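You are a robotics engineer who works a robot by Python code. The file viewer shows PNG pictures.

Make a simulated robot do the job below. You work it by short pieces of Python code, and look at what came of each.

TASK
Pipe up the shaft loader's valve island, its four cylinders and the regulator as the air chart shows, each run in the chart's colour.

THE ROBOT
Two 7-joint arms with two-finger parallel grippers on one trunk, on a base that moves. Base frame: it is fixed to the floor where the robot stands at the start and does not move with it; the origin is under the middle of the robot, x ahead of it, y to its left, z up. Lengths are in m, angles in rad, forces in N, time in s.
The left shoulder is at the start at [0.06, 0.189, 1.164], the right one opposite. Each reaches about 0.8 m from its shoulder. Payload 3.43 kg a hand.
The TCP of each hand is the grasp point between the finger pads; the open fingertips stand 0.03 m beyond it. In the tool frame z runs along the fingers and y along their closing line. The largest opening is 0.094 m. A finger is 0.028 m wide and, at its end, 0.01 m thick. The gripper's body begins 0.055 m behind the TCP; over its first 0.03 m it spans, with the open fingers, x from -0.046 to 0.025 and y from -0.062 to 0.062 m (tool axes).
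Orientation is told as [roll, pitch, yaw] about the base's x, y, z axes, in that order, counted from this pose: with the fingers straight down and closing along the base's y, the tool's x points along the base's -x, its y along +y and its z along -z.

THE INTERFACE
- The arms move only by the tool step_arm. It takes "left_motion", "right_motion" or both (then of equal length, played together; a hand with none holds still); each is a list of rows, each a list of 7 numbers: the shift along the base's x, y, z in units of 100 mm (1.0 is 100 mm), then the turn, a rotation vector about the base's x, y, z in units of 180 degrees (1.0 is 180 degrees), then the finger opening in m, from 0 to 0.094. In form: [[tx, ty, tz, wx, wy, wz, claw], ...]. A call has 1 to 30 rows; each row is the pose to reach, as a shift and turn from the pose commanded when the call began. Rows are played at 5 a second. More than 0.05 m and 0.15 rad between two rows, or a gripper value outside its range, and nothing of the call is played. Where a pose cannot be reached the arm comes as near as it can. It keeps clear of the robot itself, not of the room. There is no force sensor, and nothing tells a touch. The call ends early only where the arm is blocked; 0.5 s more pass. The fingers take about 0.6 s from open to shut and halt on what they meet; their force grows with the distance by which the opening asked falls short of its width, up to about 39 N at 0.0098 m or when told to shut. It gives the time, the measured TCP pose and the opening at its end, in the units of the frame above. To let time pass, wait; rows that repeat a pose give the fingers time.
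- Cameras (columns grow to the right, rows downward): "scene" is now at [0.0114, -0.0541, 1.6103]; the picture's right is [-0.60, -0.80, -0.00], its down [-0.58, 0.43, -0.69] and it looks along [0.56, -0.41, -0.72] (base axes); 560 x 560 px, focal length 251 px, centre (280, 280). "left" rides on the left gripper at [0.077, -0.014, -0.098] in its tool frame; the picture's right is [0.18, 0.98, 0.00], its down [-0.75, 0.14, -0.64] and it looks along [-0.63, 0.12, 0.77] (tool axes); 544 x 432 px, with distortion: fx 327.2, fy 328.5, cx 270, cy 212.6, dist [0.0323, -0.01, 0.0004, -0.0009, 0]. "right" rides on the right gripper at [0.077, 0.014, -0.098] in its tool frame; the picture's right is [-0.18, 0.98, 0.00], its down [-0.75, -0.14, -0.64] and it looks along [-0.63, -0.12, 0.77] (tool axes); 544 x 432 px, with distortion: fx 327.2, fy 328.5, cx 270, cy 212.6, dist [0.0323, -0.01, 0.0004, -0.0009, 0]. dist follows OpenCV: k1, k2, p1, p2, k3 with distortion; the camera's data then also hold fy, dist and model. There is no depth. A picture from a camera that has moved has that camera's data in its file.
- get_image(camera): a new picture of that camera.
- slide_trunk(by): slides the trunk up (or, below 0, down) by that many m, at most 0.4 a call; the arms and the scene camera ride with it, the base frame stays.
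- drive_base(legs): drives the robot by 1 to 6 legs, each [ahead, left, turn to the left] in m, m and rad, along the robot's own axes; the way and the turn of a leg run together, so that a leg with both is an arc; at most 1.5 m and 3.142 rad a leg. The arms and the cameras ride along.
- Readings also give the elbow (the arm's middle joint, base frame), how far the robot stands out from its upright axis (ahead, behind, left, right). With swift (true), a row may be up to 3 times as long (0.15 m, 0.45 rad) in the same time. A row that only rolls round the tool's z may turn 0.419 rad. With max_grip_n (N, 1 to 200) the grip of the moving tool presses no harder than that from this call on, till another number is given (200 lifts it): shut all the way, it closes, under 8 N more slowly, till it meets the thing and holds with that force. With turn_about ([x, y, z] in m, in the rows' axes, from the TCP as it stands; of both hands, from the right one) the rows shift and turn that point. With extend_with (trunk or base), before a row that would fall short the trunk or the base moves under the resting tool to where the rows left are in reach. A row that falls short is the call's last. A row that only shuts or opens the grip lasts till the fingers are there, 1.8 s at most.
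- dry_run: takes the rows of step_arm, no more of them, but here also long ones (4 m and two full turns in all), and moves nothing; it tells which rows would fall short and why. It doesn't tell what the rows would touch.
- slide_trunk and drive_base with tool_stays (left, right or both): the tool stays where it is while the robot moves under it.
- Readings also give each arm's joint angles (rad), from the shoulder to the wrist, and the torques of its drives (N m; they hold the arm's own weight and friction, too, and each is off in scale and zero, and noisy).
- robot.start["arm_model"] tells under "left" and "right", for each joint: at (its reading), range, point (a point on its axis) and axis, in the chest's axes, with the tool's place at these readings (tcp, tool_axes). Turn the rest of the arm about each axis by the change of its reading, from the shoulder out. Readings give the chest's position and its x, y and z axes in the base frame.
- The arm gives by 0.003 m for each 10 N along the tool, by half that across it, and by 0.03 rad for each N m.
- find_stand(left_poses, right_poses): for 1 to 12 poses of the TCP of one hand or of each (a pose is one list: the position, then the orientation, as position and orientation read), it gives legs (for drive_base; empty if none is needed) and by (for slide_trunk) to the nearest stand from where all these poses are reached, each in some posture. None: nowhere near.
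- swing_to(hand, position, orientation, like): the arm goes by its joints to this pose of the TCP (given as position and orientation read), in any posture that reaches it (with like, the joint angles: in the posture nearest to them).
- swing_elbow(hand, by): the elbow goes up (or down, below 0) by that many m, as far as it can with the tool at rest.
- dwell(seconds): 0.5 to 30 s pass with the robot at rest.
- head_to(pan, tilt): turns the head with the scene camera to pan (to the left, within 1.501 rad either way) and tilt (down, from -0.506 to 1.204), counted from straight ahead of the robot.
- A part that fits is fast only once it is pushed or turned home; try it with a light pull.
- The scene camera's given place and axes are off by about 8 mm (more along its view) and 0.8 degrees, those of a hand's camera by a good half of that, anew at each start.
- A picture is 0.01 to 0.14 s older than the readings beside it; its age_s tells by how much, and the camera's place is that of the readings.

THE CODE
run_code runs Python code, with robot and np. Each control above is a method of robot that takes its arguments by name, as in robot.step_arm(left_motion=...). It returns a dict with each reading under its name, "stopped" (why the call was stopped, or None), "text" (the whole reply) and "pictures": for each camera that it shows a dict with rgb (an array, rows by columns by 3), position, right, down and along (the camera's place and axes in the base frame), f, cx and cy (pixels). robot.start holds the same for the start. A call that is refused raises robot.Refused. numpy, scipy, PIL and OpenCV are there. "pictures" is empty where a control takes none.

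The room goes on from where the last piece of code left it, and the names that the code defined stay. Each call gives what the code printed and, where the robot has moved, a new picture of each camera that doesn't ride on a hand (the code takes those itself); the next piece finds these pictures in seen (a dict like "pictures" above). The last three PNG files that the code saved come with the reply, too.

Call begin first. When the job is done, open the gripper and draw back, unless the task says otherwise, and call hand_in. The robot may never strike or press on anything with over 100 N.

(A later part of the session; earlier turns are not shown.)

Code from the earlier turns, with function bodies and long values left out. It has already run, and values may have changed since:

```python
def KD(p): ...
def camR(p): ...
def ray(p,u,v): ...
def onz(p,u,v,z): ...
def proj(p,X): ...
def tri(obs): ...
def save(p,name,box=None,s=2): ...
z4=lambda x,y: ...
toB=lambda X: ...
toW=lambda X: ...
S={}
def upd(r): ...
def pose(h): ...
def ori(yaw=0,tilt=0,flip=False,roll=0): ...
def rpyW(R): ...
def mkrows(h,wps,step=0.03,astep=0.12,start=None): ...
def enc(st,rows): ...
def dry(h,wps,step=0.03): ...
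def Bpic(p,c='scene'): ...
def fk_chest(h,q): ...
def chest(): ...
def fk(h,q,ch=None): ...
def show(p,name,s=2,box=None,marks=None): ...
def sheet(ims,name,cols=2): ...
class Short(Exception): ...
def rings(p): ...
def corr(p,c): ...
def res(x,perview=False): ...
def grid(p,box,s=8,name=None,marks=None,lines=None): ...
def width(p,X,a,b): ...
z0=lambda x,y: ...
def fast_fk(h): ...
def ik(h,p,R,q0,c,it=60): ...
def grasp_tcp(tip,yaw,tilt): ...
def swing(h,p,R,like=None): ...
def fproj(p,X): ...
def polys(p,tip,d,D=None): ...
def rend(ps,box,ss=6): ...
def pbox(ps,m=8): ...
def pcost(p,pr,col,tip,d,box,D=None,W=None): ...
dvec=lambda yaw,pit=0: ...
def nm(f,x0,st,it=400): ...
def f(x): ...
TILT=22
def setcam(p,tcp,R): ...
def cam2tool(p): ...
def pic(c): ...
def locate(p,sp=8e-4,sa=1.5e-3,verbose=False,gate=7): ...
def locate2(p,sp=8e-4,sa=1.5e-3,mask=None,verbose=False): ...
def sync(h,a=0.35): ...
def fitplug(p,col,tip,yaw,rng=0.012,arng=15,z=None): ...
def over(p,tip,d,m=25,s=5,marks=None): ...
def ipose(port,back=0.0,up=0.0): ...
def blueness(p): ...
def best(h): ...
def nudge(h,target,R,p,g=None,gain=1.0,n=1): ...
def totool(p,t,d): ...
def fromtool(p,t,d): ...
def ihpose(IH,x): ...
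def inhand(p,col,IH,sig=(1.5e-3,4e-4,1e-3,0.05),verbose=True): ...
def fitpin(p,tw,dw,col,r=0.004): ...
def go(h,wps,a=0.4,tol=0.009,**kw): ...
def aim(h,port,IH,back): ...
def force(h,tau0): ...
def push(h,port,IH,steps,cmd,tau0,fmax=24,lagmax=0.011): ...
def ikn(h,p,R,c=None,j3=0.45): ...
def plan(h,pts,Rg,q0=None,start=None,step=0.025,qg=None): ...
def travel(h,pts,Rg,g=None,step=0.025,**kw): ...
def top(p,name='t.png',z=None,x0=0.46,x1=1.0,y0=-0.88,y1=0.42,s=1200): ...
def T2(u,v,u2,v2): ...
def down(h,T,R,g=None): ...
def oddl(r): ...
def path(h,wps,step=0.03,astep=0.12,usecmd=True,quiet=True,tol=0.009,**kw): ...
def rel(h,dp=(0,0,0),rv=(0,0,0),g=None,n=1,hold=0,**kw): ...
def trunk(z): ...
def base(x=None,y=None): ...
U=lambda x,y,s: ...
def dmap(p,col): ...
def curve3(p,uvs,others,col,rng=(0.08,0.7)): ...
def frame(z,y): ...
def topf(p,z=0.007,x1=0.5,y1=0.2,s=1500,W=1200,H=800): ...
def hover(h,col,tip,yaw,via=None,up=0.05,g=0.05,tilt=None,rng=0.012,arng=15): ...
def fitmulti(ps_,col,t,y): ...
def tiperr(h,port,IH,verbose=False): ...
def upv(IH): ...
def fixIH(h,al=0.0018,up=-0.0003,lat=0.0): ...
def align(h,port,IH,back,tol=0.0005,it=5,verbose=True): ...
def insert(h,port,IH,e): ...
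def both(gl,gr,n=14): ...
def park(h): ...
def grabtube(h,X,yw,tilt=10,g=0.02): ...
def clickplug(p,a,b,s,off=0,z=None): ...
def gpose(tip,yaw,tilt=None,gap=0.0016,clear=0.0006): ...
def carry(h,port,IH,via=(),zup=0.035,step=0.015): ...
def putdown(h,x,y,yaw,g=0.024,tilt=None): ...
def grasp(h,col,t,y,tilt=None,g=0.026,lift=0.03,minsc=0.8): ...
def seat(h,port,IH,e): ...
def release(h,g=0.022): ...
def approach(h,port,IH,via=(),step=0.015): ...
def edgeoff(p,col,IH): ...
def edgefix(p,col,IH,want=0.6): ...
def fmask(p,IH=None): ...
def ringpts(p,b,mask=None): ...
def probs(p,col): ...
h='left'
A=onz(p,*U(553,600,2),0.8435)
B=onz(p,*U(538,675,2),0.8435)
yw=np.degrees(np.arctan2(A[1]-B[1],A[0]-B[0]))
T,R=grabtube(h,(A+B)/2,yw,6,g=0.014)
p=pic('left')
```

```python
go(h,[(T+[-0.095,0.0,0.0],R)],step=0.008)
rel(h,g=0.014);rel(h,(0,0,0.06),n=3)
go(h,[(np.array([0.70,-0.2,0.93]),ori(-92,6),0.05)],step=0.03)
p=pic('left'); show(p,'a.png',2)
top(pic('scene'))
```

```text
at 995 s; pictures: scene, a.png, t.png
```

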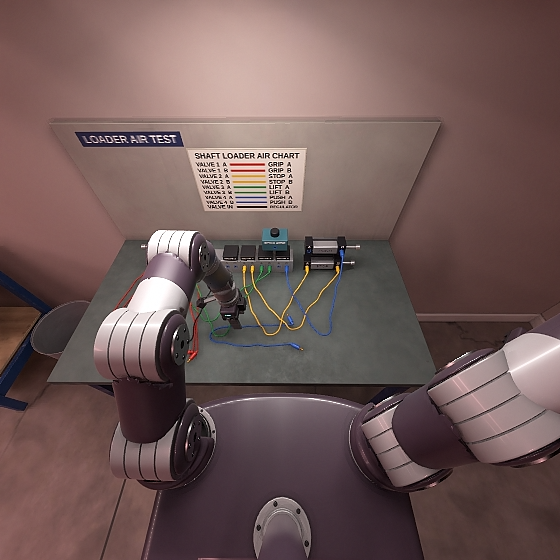

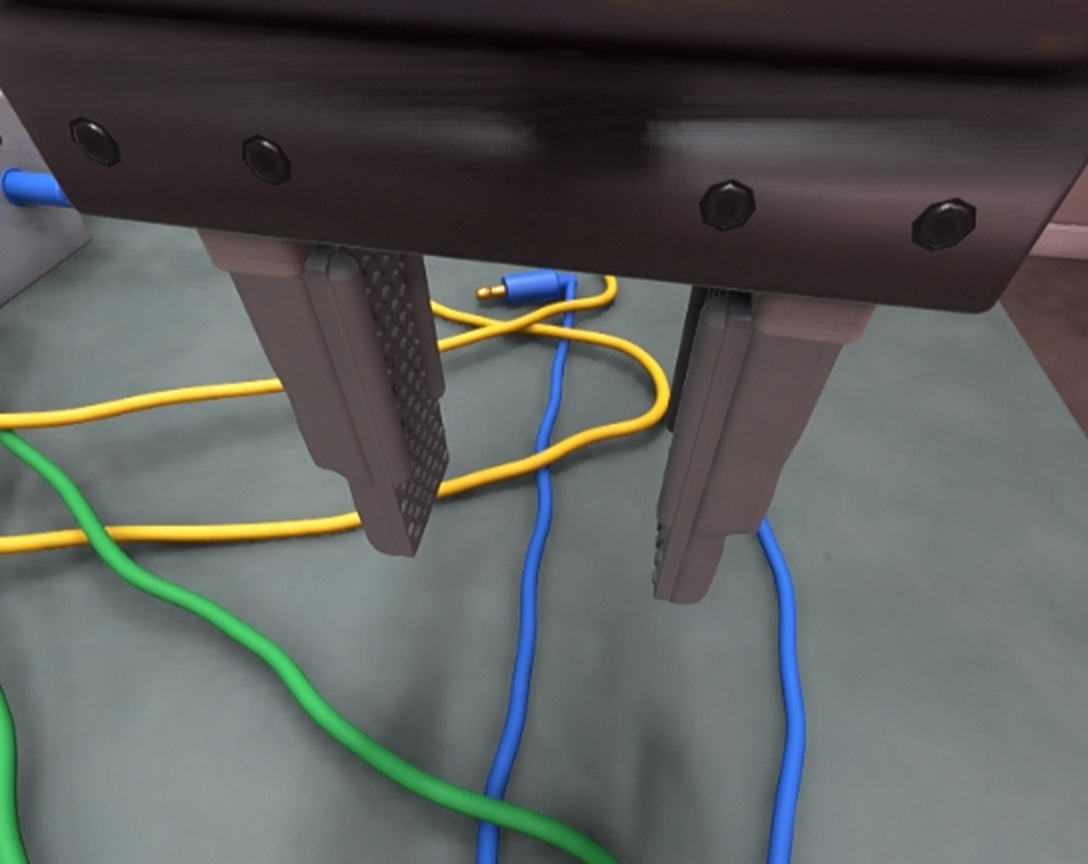

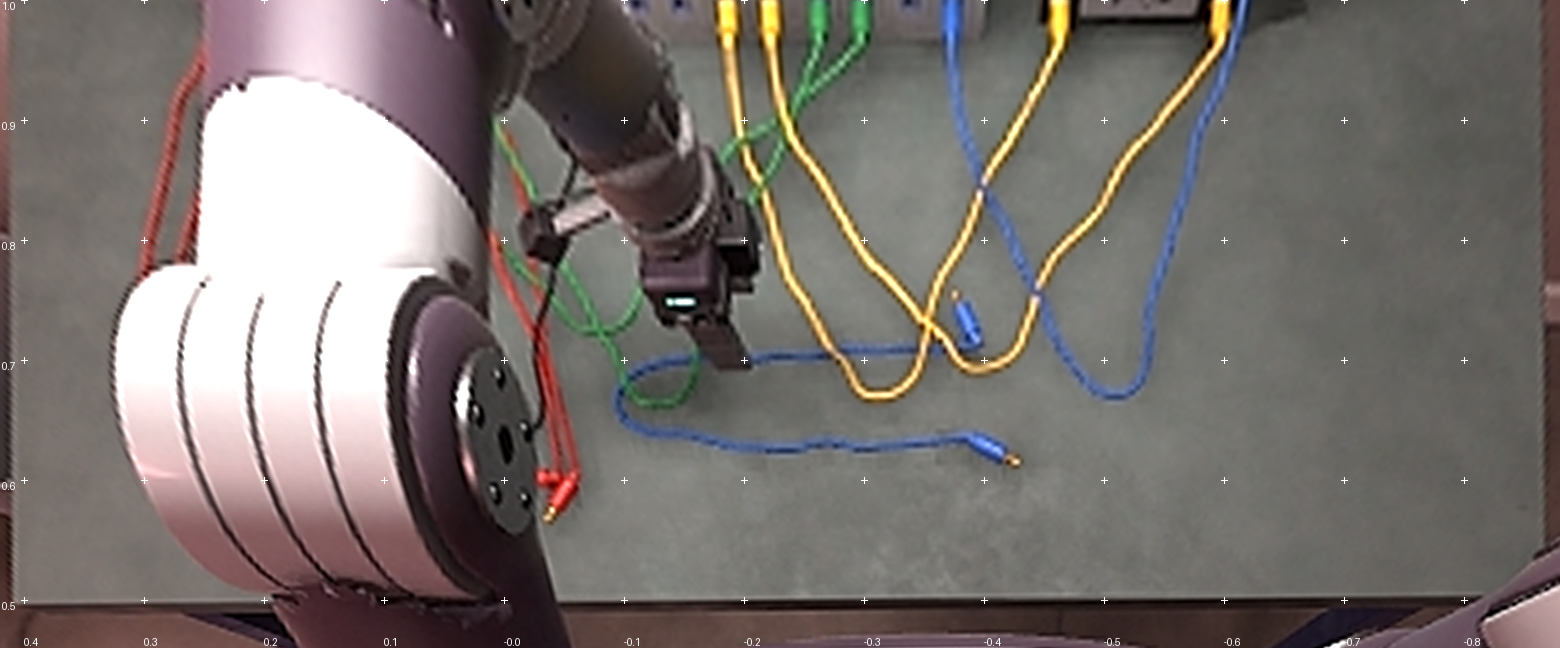

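```python
travel('left',[[0.68,0.02,1.06]],ori(-70,8),step=0.04)
tip,yaw=T2(1020,463,975,437);print(tip,yaw)
h='right'
try:
    t,y,p=hover(h,'b',tip,yaw,via=[[0.60,-0.60,1.05]])
except Short as e: print('short',e)
```

```text
[ 0.6142 -0.43    0.8476] -120.01836742760891
hover [ 0.6133 -0.4291  0.8476] -117.2 0.99 [-0.534, 0.815, 0.585, 1.325, -0.265, 0.77, 2.864]
at 1001 s; pictures: scene, a.png
```

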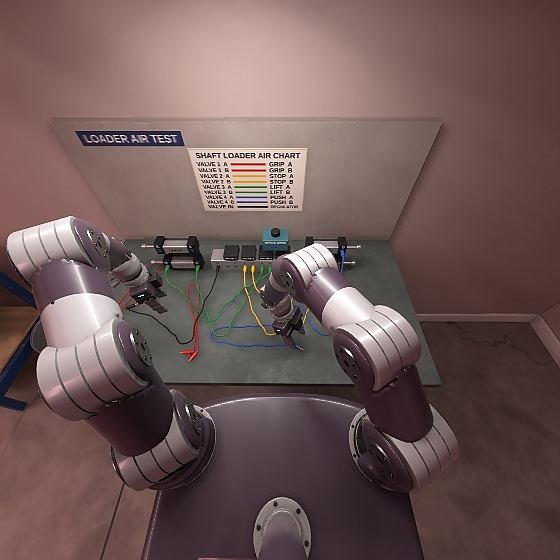

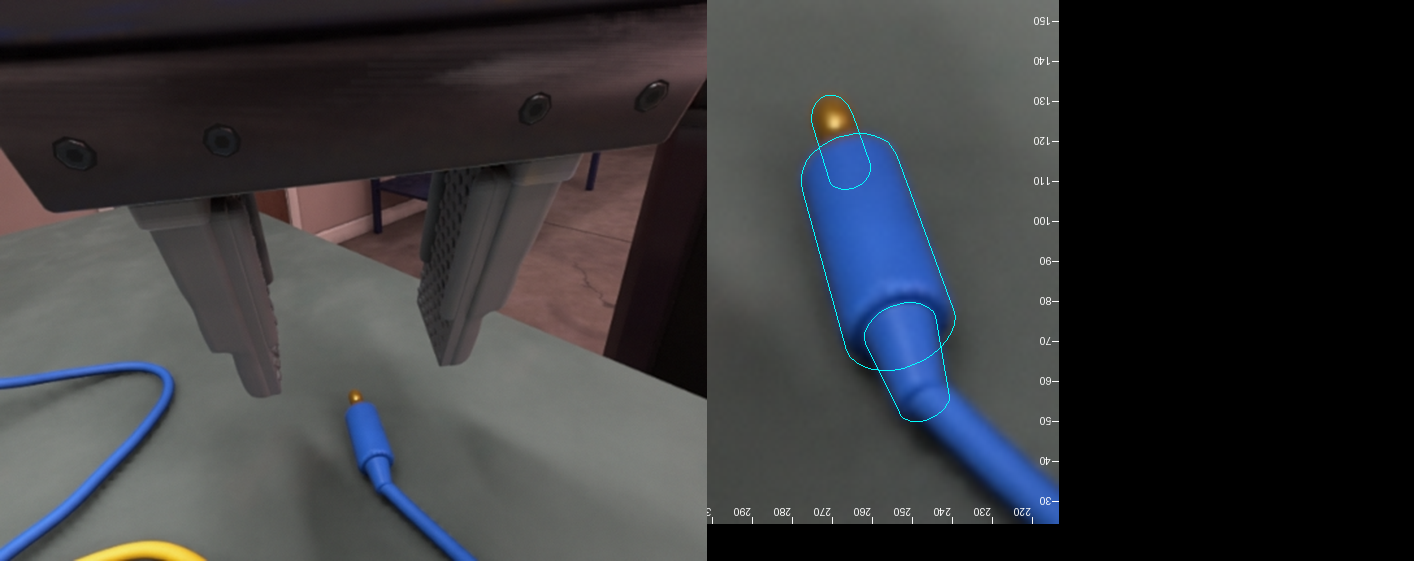

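```python
p=grasp(h,'b',t,y)
IHR=edgefix(p,'b',fixIH(h,al=0.0008,up=0.0))
travel(h,[[0.62,-0.50,0.93],[0.62,-0.58,0.98]],ori(-90,TILT),step=0.012)
top(pic('scene'))
```

```text
fit [ 0.613  -0.4289  0.8476] -117.5 0.97 hand-goal mm [-0.4 -1.  21.1]
  fit [ 0.6149 -0.4279  0.8476] -117.2 0.94 hand-goal mm [-0.8 -0.9  2.6]
  fit [ 0.6147 -0.428   0.8476] -117.0 0.94 hand-goal mm [-0.8  0.3  0.2]
  gap 0.0123 0.0122 IH [-27.0759   0.      39.9016] lat 0.8
  edge px [-1.  -0.9 -1.1 -1.2 -1.1 -1.1]
at 1009 s; pictures: scene, b.png, t.png
```

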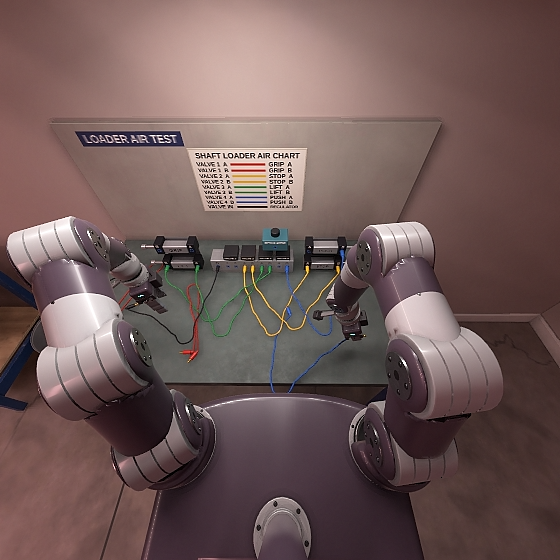

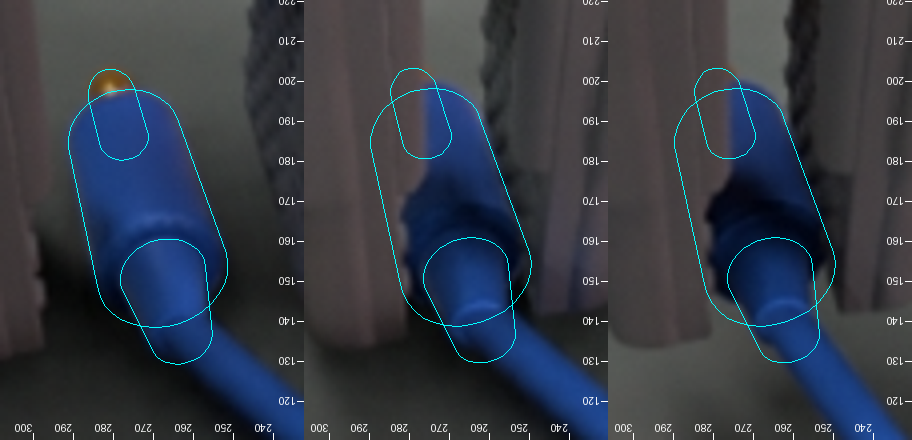

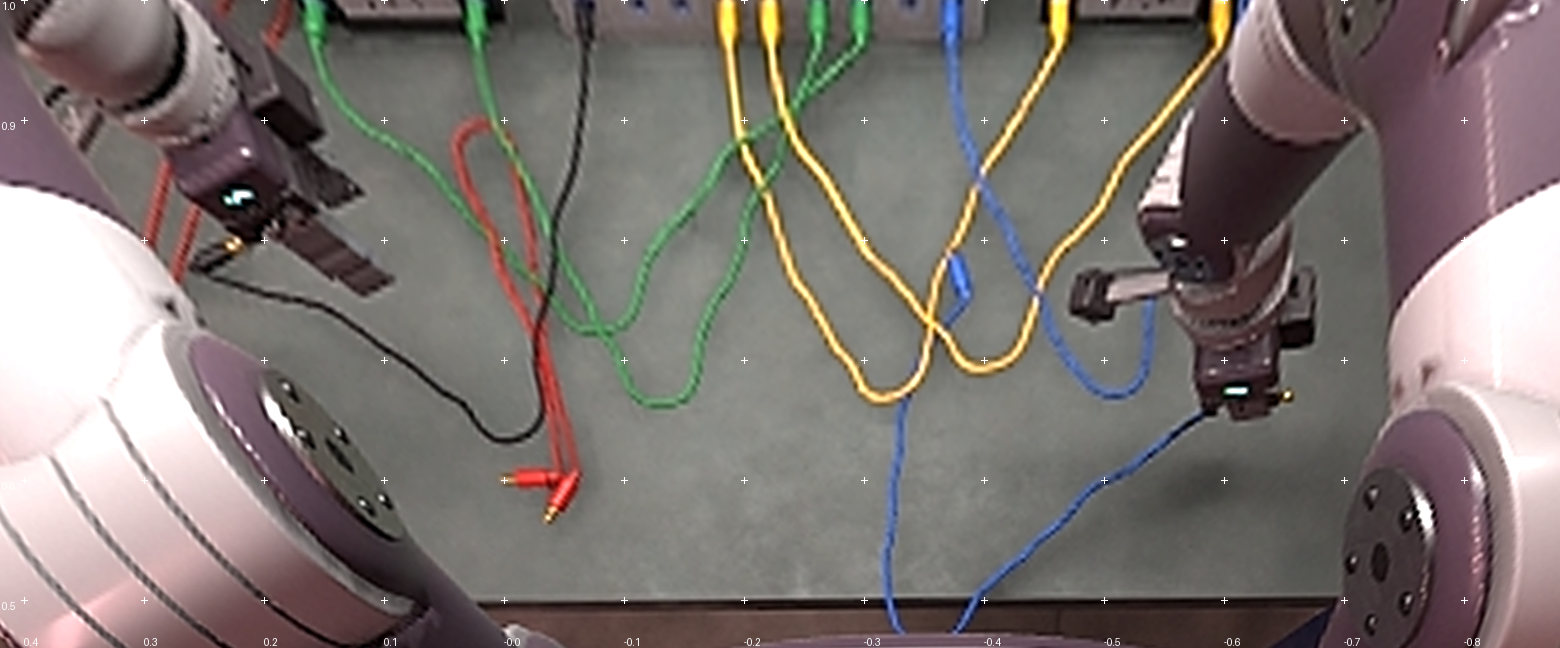

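```python
travel('right',[[0.68,-0.74,1.04]],ori(-70,TILT),step=0.015)
h='left'
travel(h,[[0.62,-0.2,1.02],[0.62,-0.33,0.93]],ori(0,10),g=0.05,step=0.035)
p=pic('left'); show(p,'a.png',2)
top(pic('scene'))
```

```text
at 1016 s; pictures: scene, a.png, t.png
```

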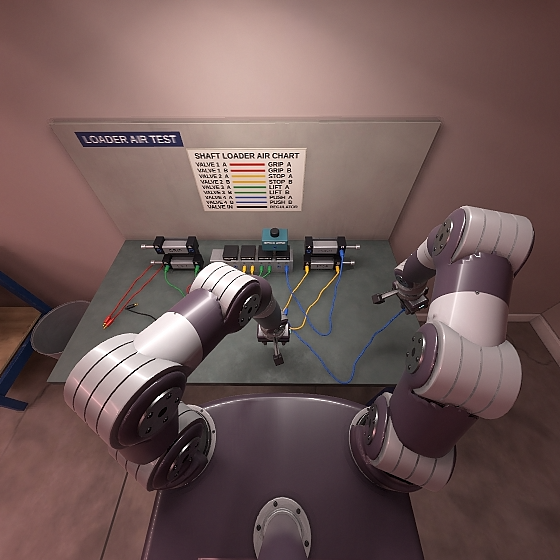

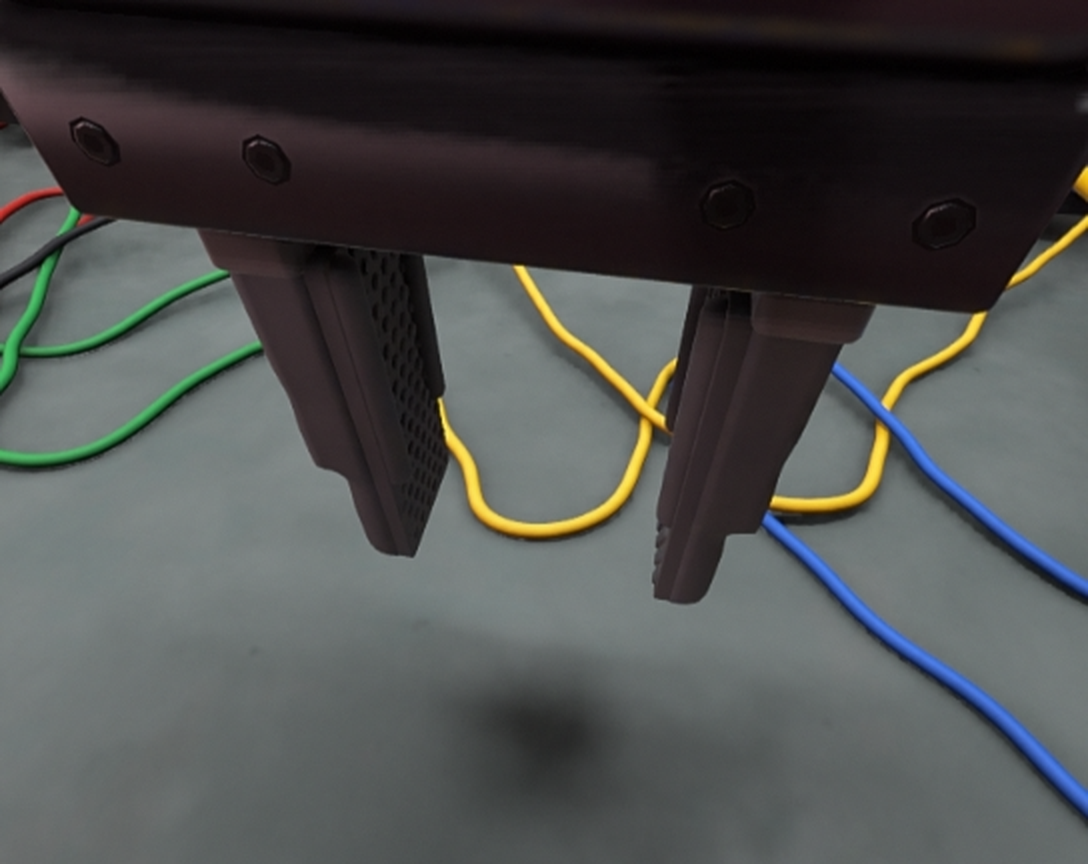

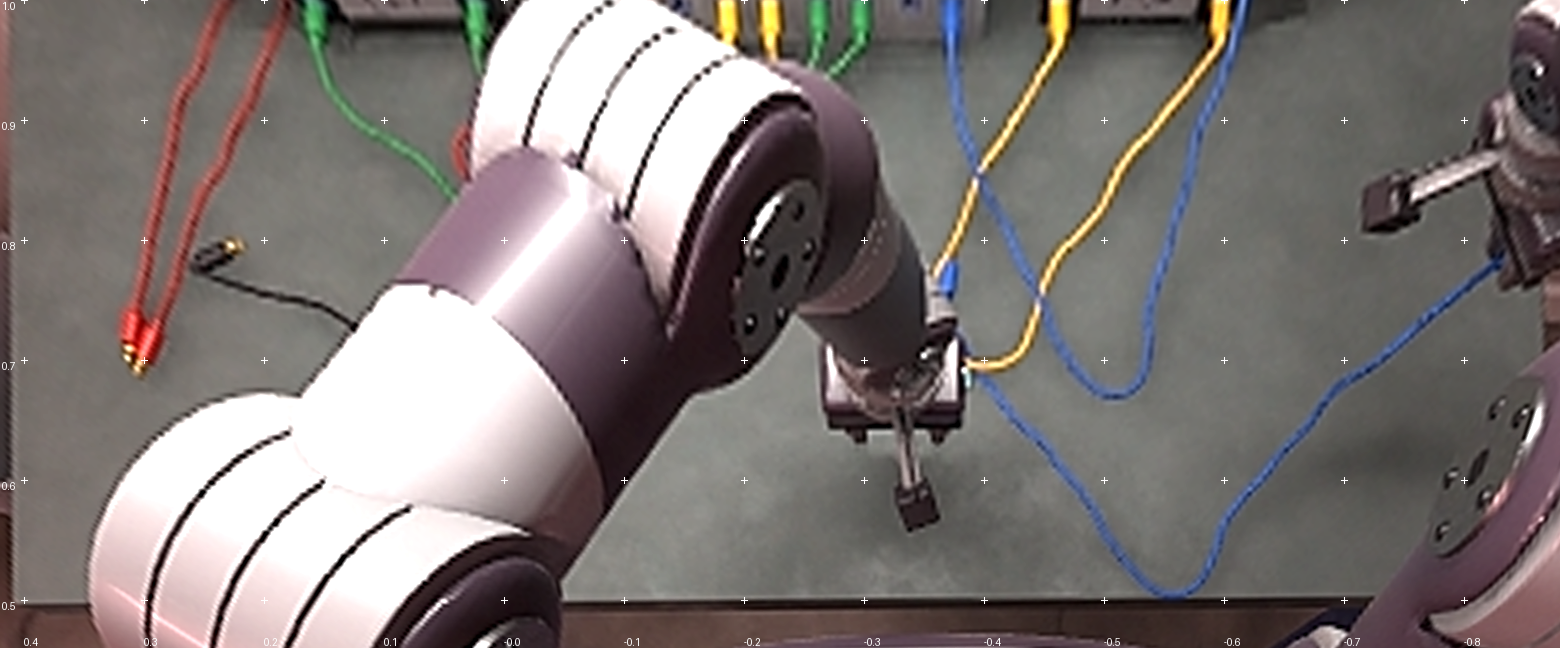

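```python
A=onz(p,*U(830,580,2),0.8435);B=onz(p,*U(930,665,2),0.8435);print(A,B)
yw=np.degrees(np.arctan2(A[1]-B[1],A[0]-B[0]));print(yw)
X=(A+B)/2
go(h,[(np.array([X[0]-0.005,X[1]-0.003,0.92]),ori(yw,10),0.03)],step=0.03)
p=pic('left'); show(p,'a.png',2,marks=fproj(p,np.array([A,B])))
```

```text
[ 0.6673 -0.415   0.8435] [ 0.6423 -0.4381  0.8435]
42.83040989454456
at 1018 s; pictures: scene, a.png
```

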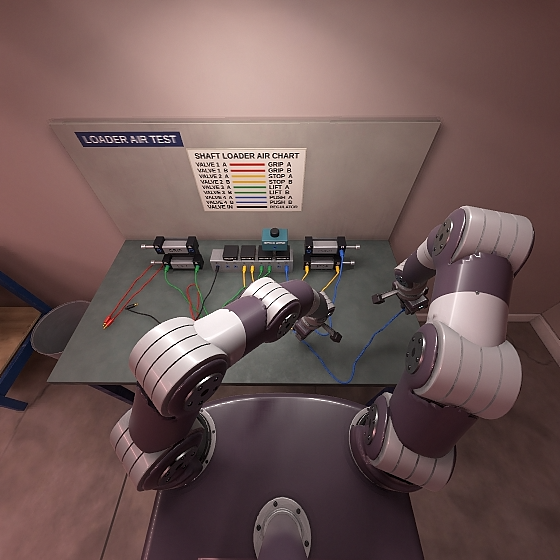

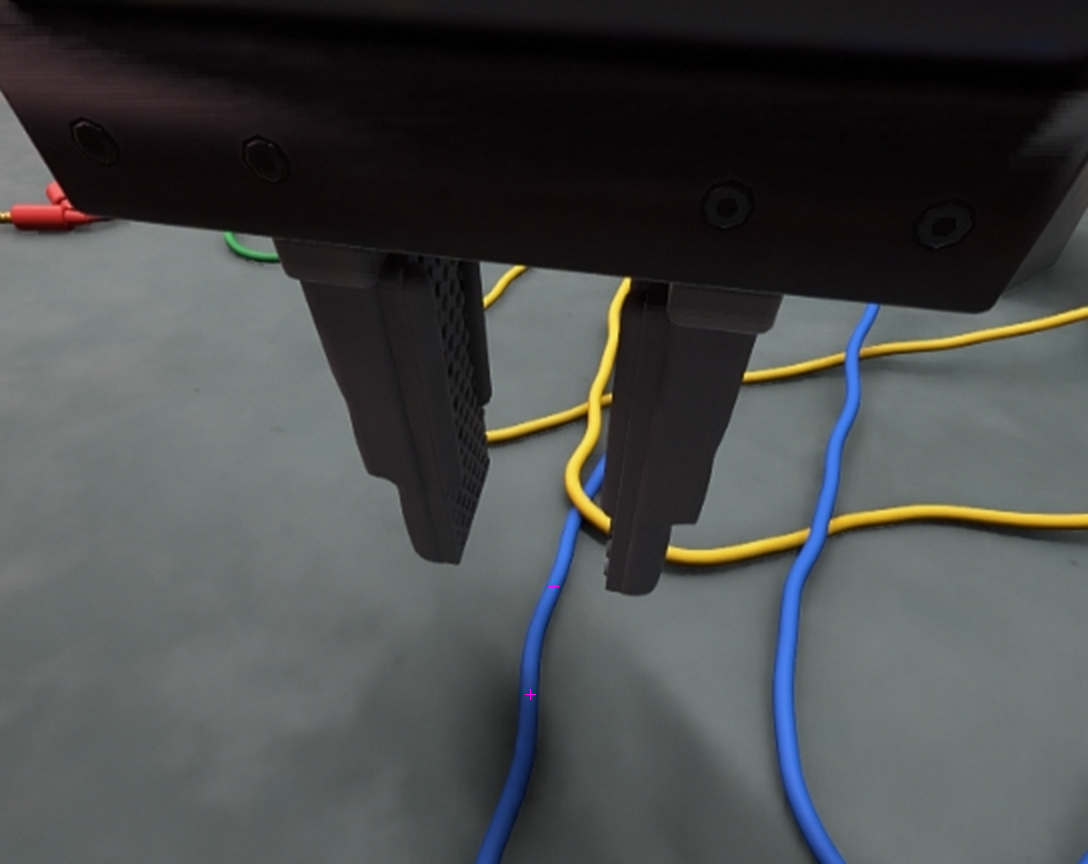

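```python
T,R=grabtube(h,X,yw,10,g=0.018)
travel('right',[[0.72,-0.84,1.12]],ori(-60,TILT),step=0.02)
z=T[2]+0.003
go(h,[(T+[0,0,0.003],R),(np.array([0.585,-0.465,z]),ori(42,10)),(np.array([0.555,-0.545,z]),ori(62,10))],step=0.008)
p=pic('left'); show(p,'a.png',2)
top(pic('scene'));print(S['left_joint angles'])
```

```text
gap 0.0038
[-1.066, 0.895, 0.939, 0.632, -0.215, 0.773, 2.297]
at 1028 s; pictures: scene, a.png, t.png
```

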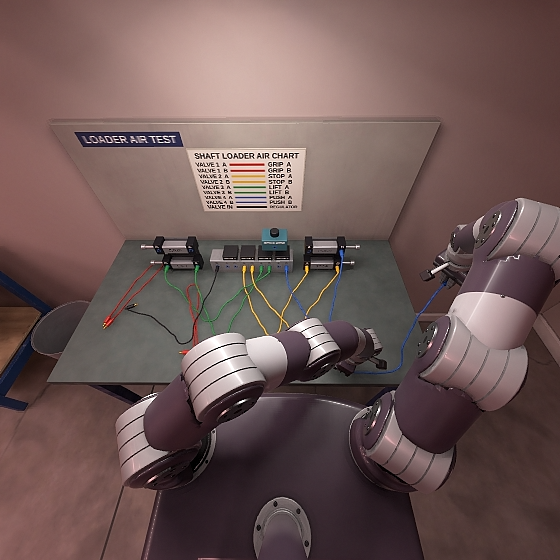

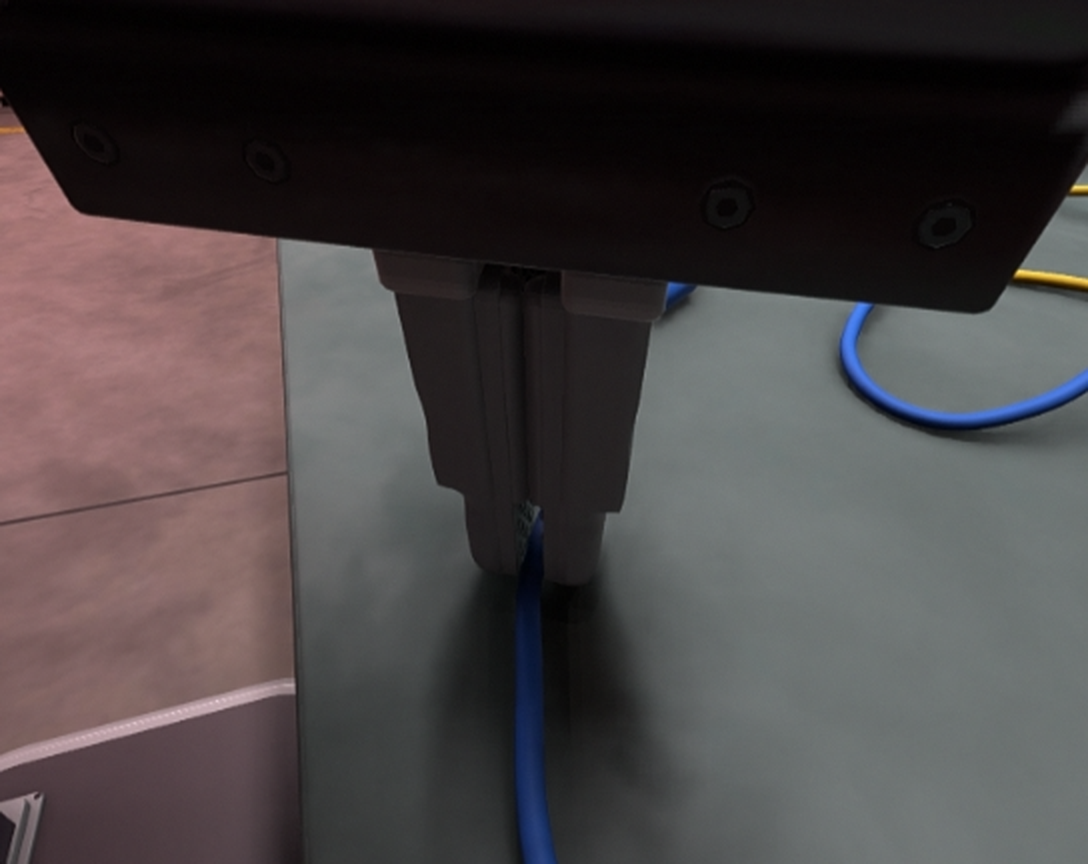

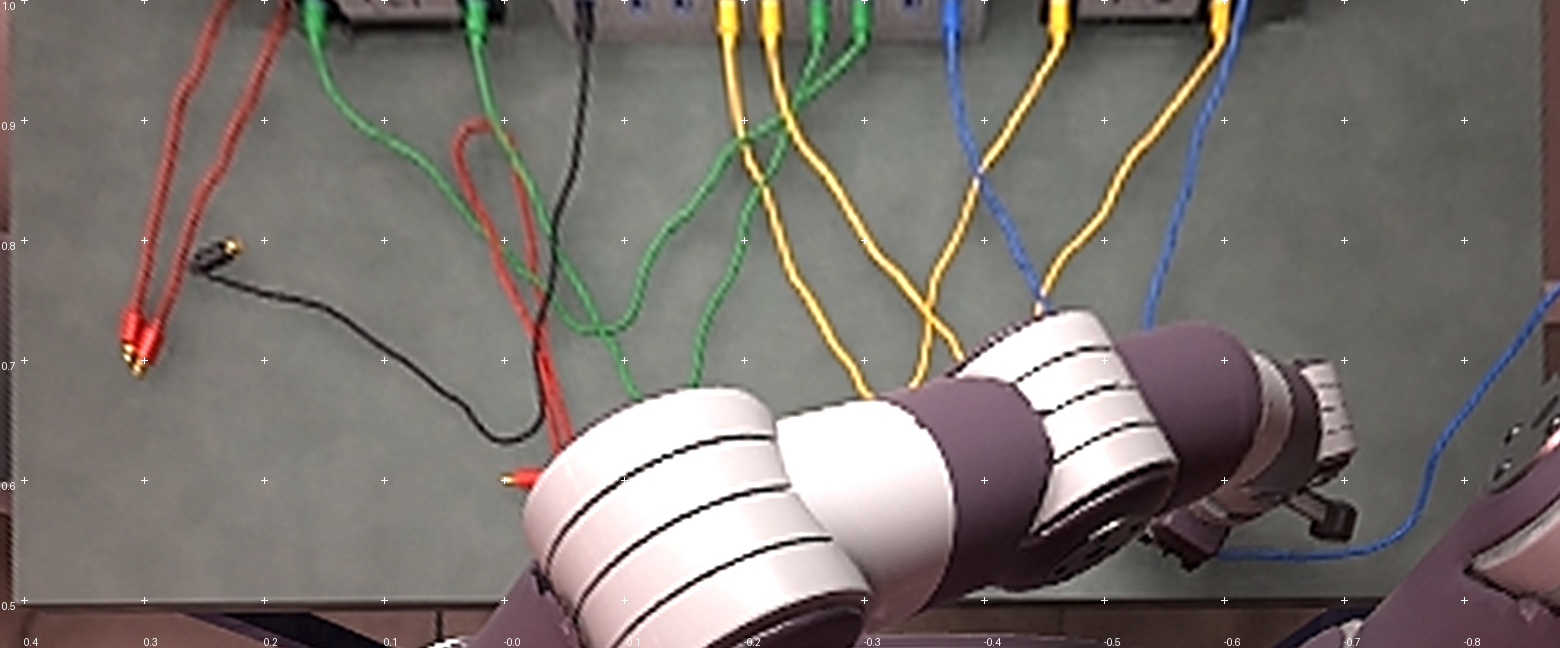

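```python
rel(h,(0,0,-0.002),n=1);rel(h,g=0.012);rel(h,(0,0,0.04),n=3)
go(h,[(np.array([0.605,-0.455,0.94]),ori(45,15),0.06)],step=0.025)
p=pic('left'); show(p,'a.png',2)
```

```text
at 1032 s; pictures: scene, a.png
```

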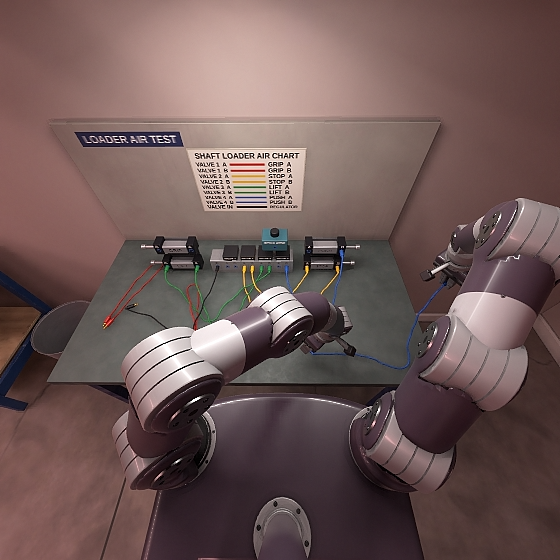

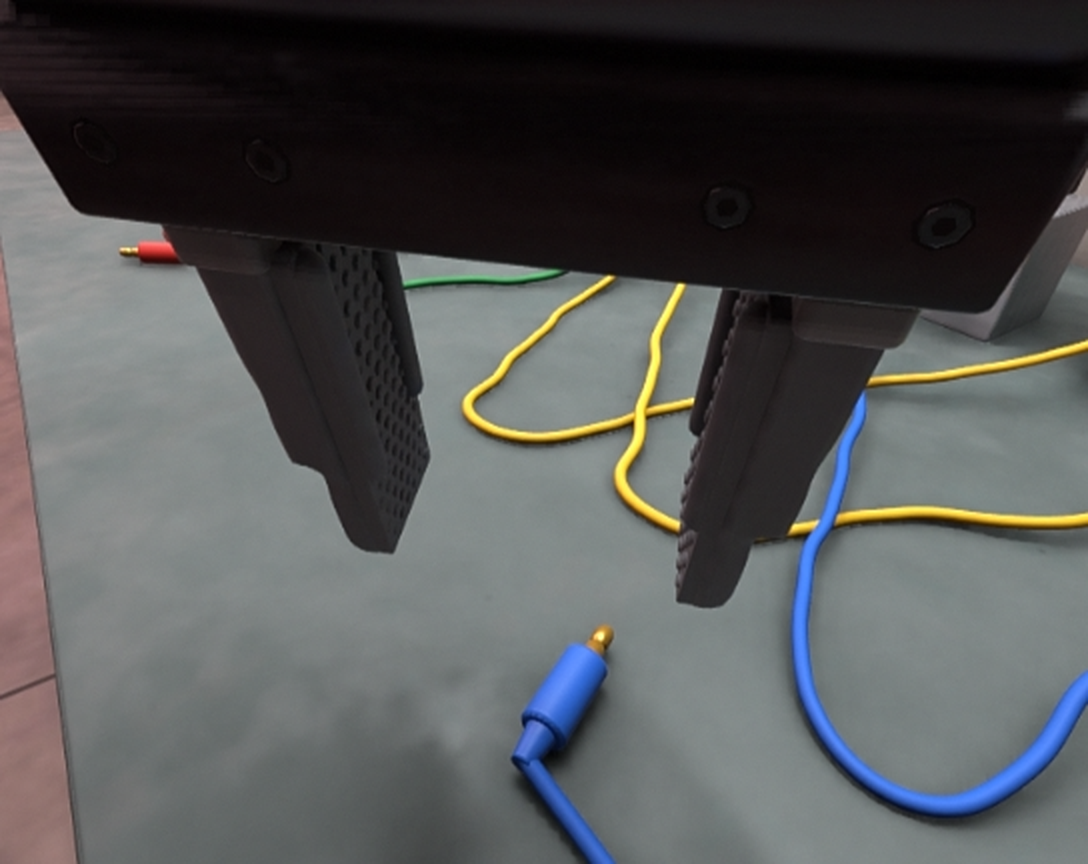

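```python
r_=clickplug(p,(607,627),(522,758),2,0.0);print(r_)
tip,yaw=r_[0],r_[1]
t,y,p=hover(h,'b',tip,yaw)
```

```text
(array([ 0.6425, -0.444 ,  0.8476]), 24.124126483619598)
hover [ 0.6427 -0.4456  0.8476] 24.6 0.97 [-0.963, 0.483, 1.215, 0.915, -0.735, 0.583, 2.004]
at 1034 s; pictures: scene, a.png
```

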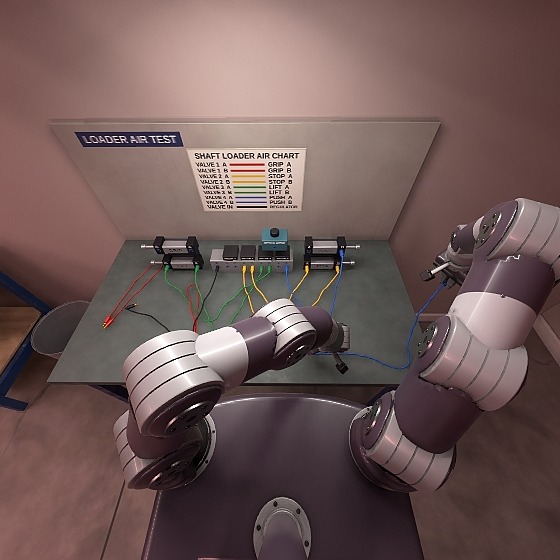

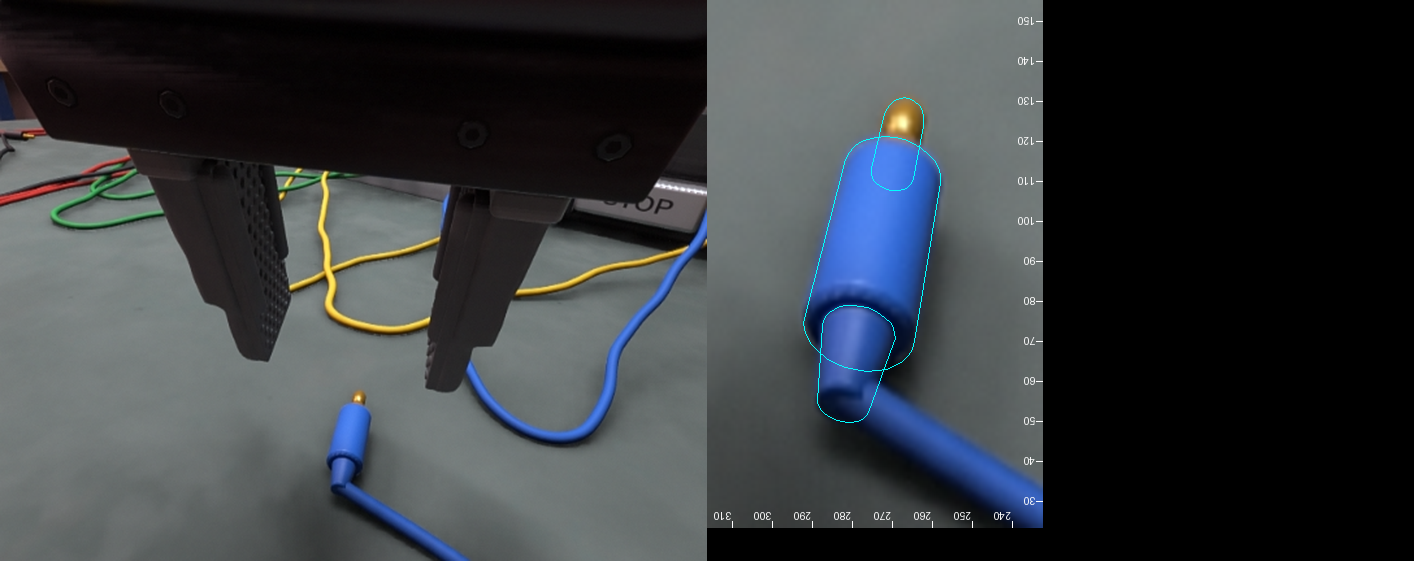

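```python
p=grasp(h,'b',t,y)
IHL=edgefix(p,'b',fixIH(h,al=0.0008,up=0.0))
travel('left',[[0.64,-0.42,0.95],[0.68,-0.25,1.10]],ori(0,TILT),step=0.02)
travel('right',[[0.68,-0.63,1.10]],ori(0,TILT),step=0.025)
base(x=0.275,y=-0.50)
print(pose('left')[0],pose('right')[0],chest()[0])
top(pic('scene'))
```

```text
fit [ 0.64   -0.4458  0.8476] 24.7 0.94 hand-goal mm [ 0.7  0.4 20.9]
  fit [ 0.6411 -0.445   0.8476] 25.0 0.93 hand-goal mm [0.9 0.2 2.8]
  fit [ 0.6415 -0.4448  0.8476] 25.1 0.93 hand-goal mm [-1.   0.3 -0.1]
  gap 0.0123 0.0123 IH [-28.0753  -0.      39.966 ] lat -0.7
  edge px [ 0.4  0.3  0.1 -0.2 -2.3 -3. ]
base [ 0.2759 -0.5039  1.2446] 0.61 None
[ 0.7042 -0.3921  1.1009] [ 0.7055 -0.771   1.1007] [ 0.2759 -0.5039  1.2446]
at 1046 s; pictures: scene, b.png, t.png
```

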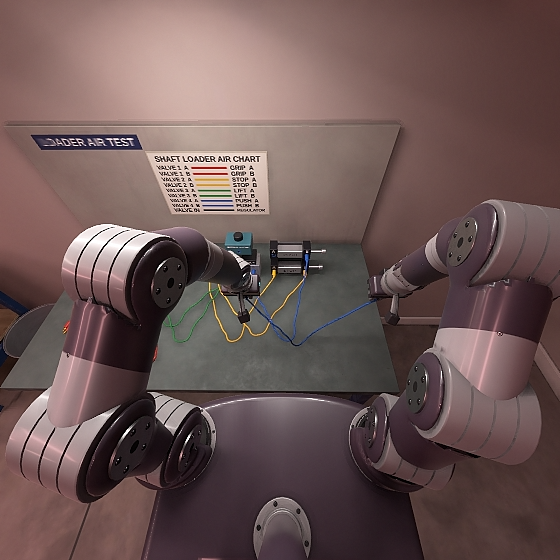

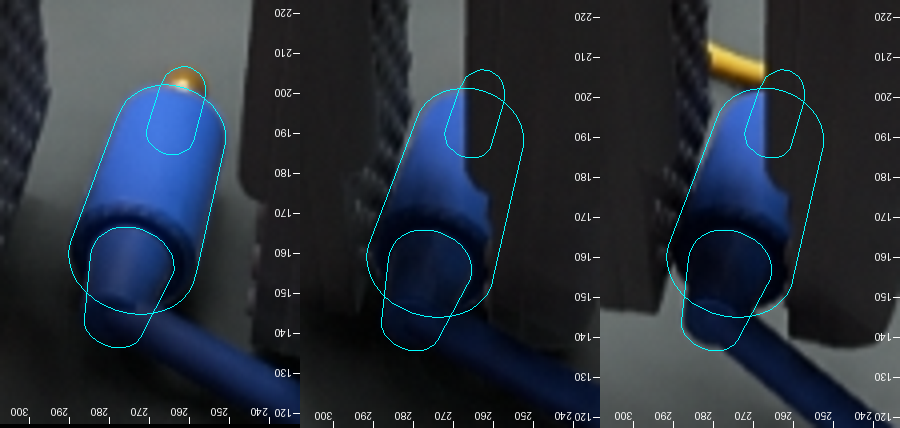

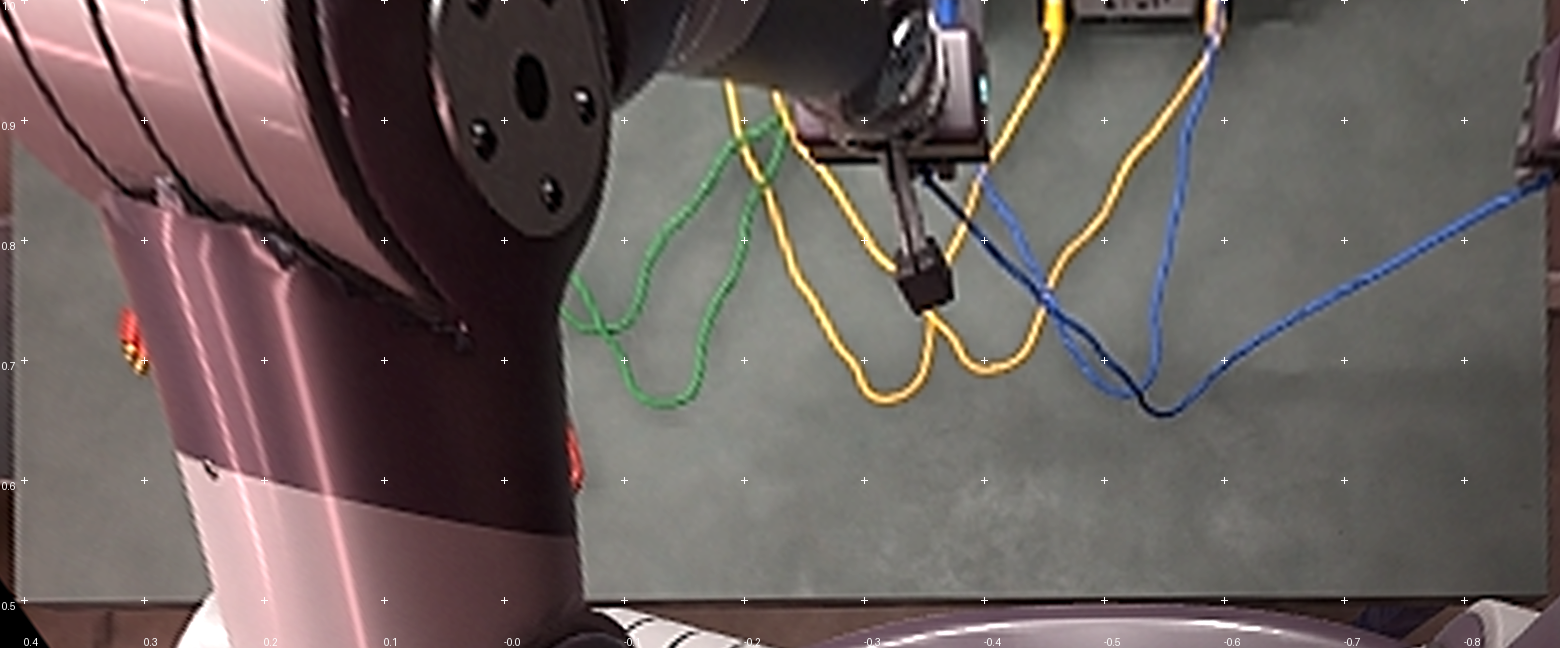

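```python
travel('right',[[0.80,-0.70,1.06]],ori(0,TILT),step=0.025)
h='left'
q,e=approach(h,'4A',IHL,via=[[0.84,-0.345,1.02]])
```

```text
q [-0.065, 1.047, 0.469, 0.925, -0.059, 0.312, 0.11] gap 0.0123
  align 0 [-18.1   0.9  15.1] dir [-0.1  0.1] {'1B': 26, '2A': 18, '2B': 18, '3A': 21, 'STOPA': 10}
  align 3 [-5.6 -0.1 -0.5] dir [0.2 0.1] {'2A': 19, '2B': 15, '3A': 18, 'STOPA': 7}
at 1056 s; pictures: scene, a.png
```

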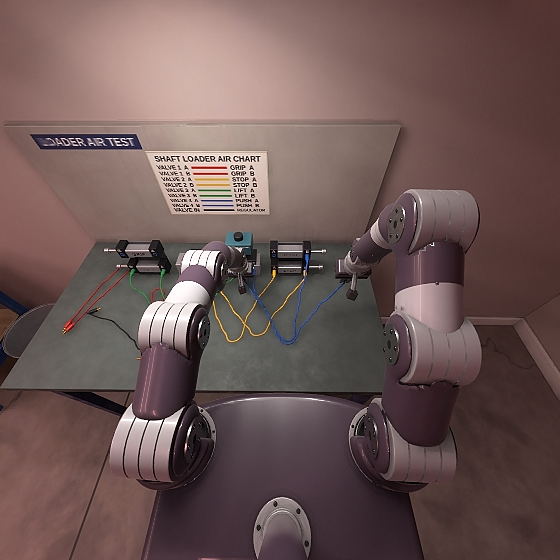

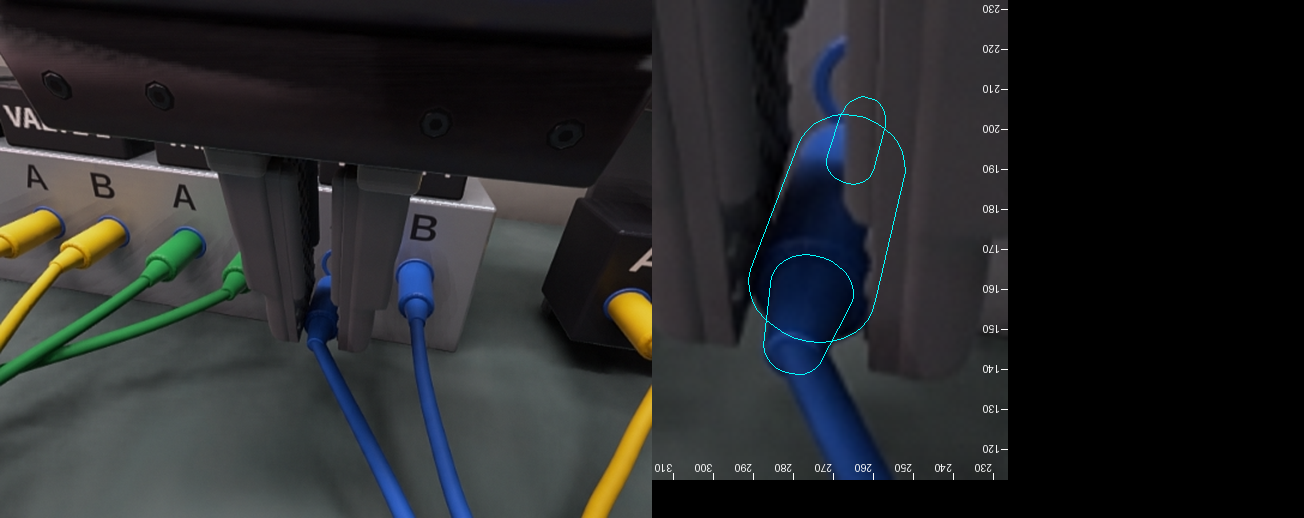

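```python
seat(h,'4A',IHL,e)
```

```text
cmd 3.0 tip [ 1.8 -0.5 -0.2] F [ 0.  1. -0.] gap 0.0123
  cmd 6.0 tip [ 2.  -0.5 -0.4] F [ 4. -1. -0.] gap 0.0123
  cmd 9.0 tip [ 8.1  0.1 -0.2] F [ 1. -2.  1.] gap 0.0123
  cmd 12.0 tip [ 8.4  0.2 -0.2] F [ 4. -2.  0.] gap 0.0123
  cmd 15.0 tip [ 9.3  0.  -0. ] F [ 7. -2. -1.] gap 0.0123
  cmd 18.0 tip [12.9  0.2 -0.6] F [ 7. -2.  0.] gap 0.0123
  cmd 21.0 tip [14.5  0.1 -0.5] F [ 9. -0. -1.] gap 0.0123
  cmd 24.0 tip [14.4  0.1 -0.5] F [13. -2. -0.] gap 0.0123
  cmd 16.5 tip [14.2 -0.2 -0.1] F [ 3. -0. -0.] gap 0.0123
  cmd 14.5 tip [14.3 -0.  -0.2] F [-1. -2.  1.] gap 0.0123
  cmd 12.5 tip [14.5 -0.1 -0.3] F [-5. -4.  0.] gap 0.0123
  deepest 14.5, under pull 14.5 (F -5)
at 1065 s; pictures: scene, b.png
```

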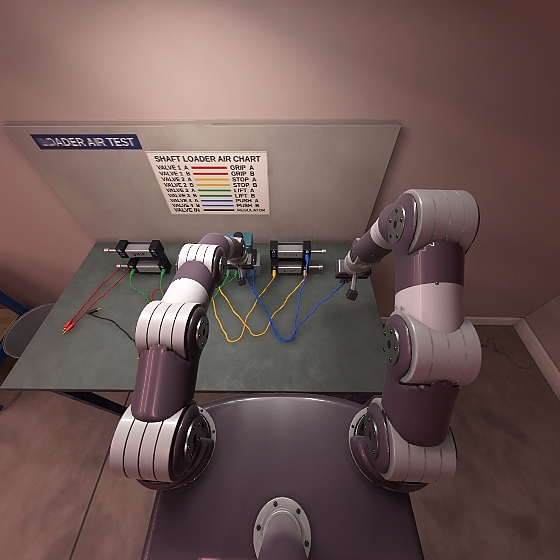

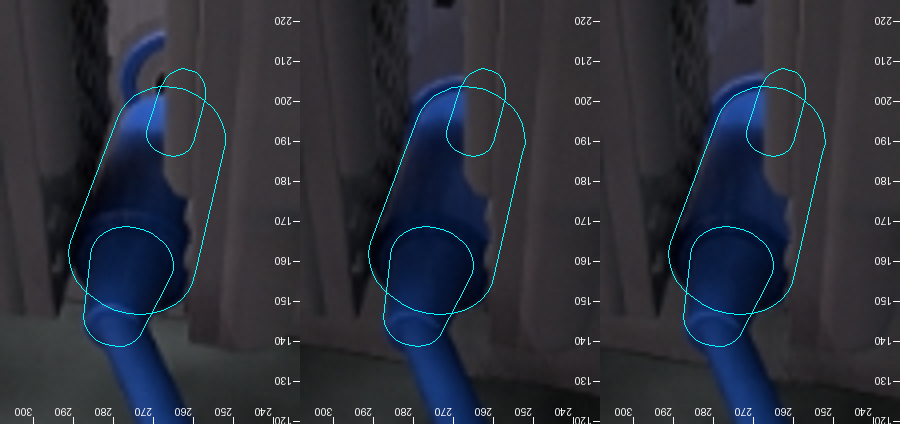

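```python
p=pic('left');show(p,'c.png',1.5)
rel('left',(-0.04,0,0.06),n=3);park('left')
h='right'
q,e=approach(h,'PUSHA',IHR,via=[[0.83,-0.52,1.08]])
```

```text
q [-0.422, 1.18, -0.044, 1.073, -0.278, 0.595, 0.637] gap 0.0125
  align 0 [-20.9   0.5  14.1] dir [-0. -0.] {'3B': 22, 'REG': 20, 'STOPA': 17, 'STOPB': 21}
  align 3 [-6.3 -0.3  0. ] dir [-0. -0.] {'3B': 20, 'PUSHA': 9, 'STOPA': 15, 'STOPB': 21}
at 1079 s; pictures: scene, c.png, a.png
```

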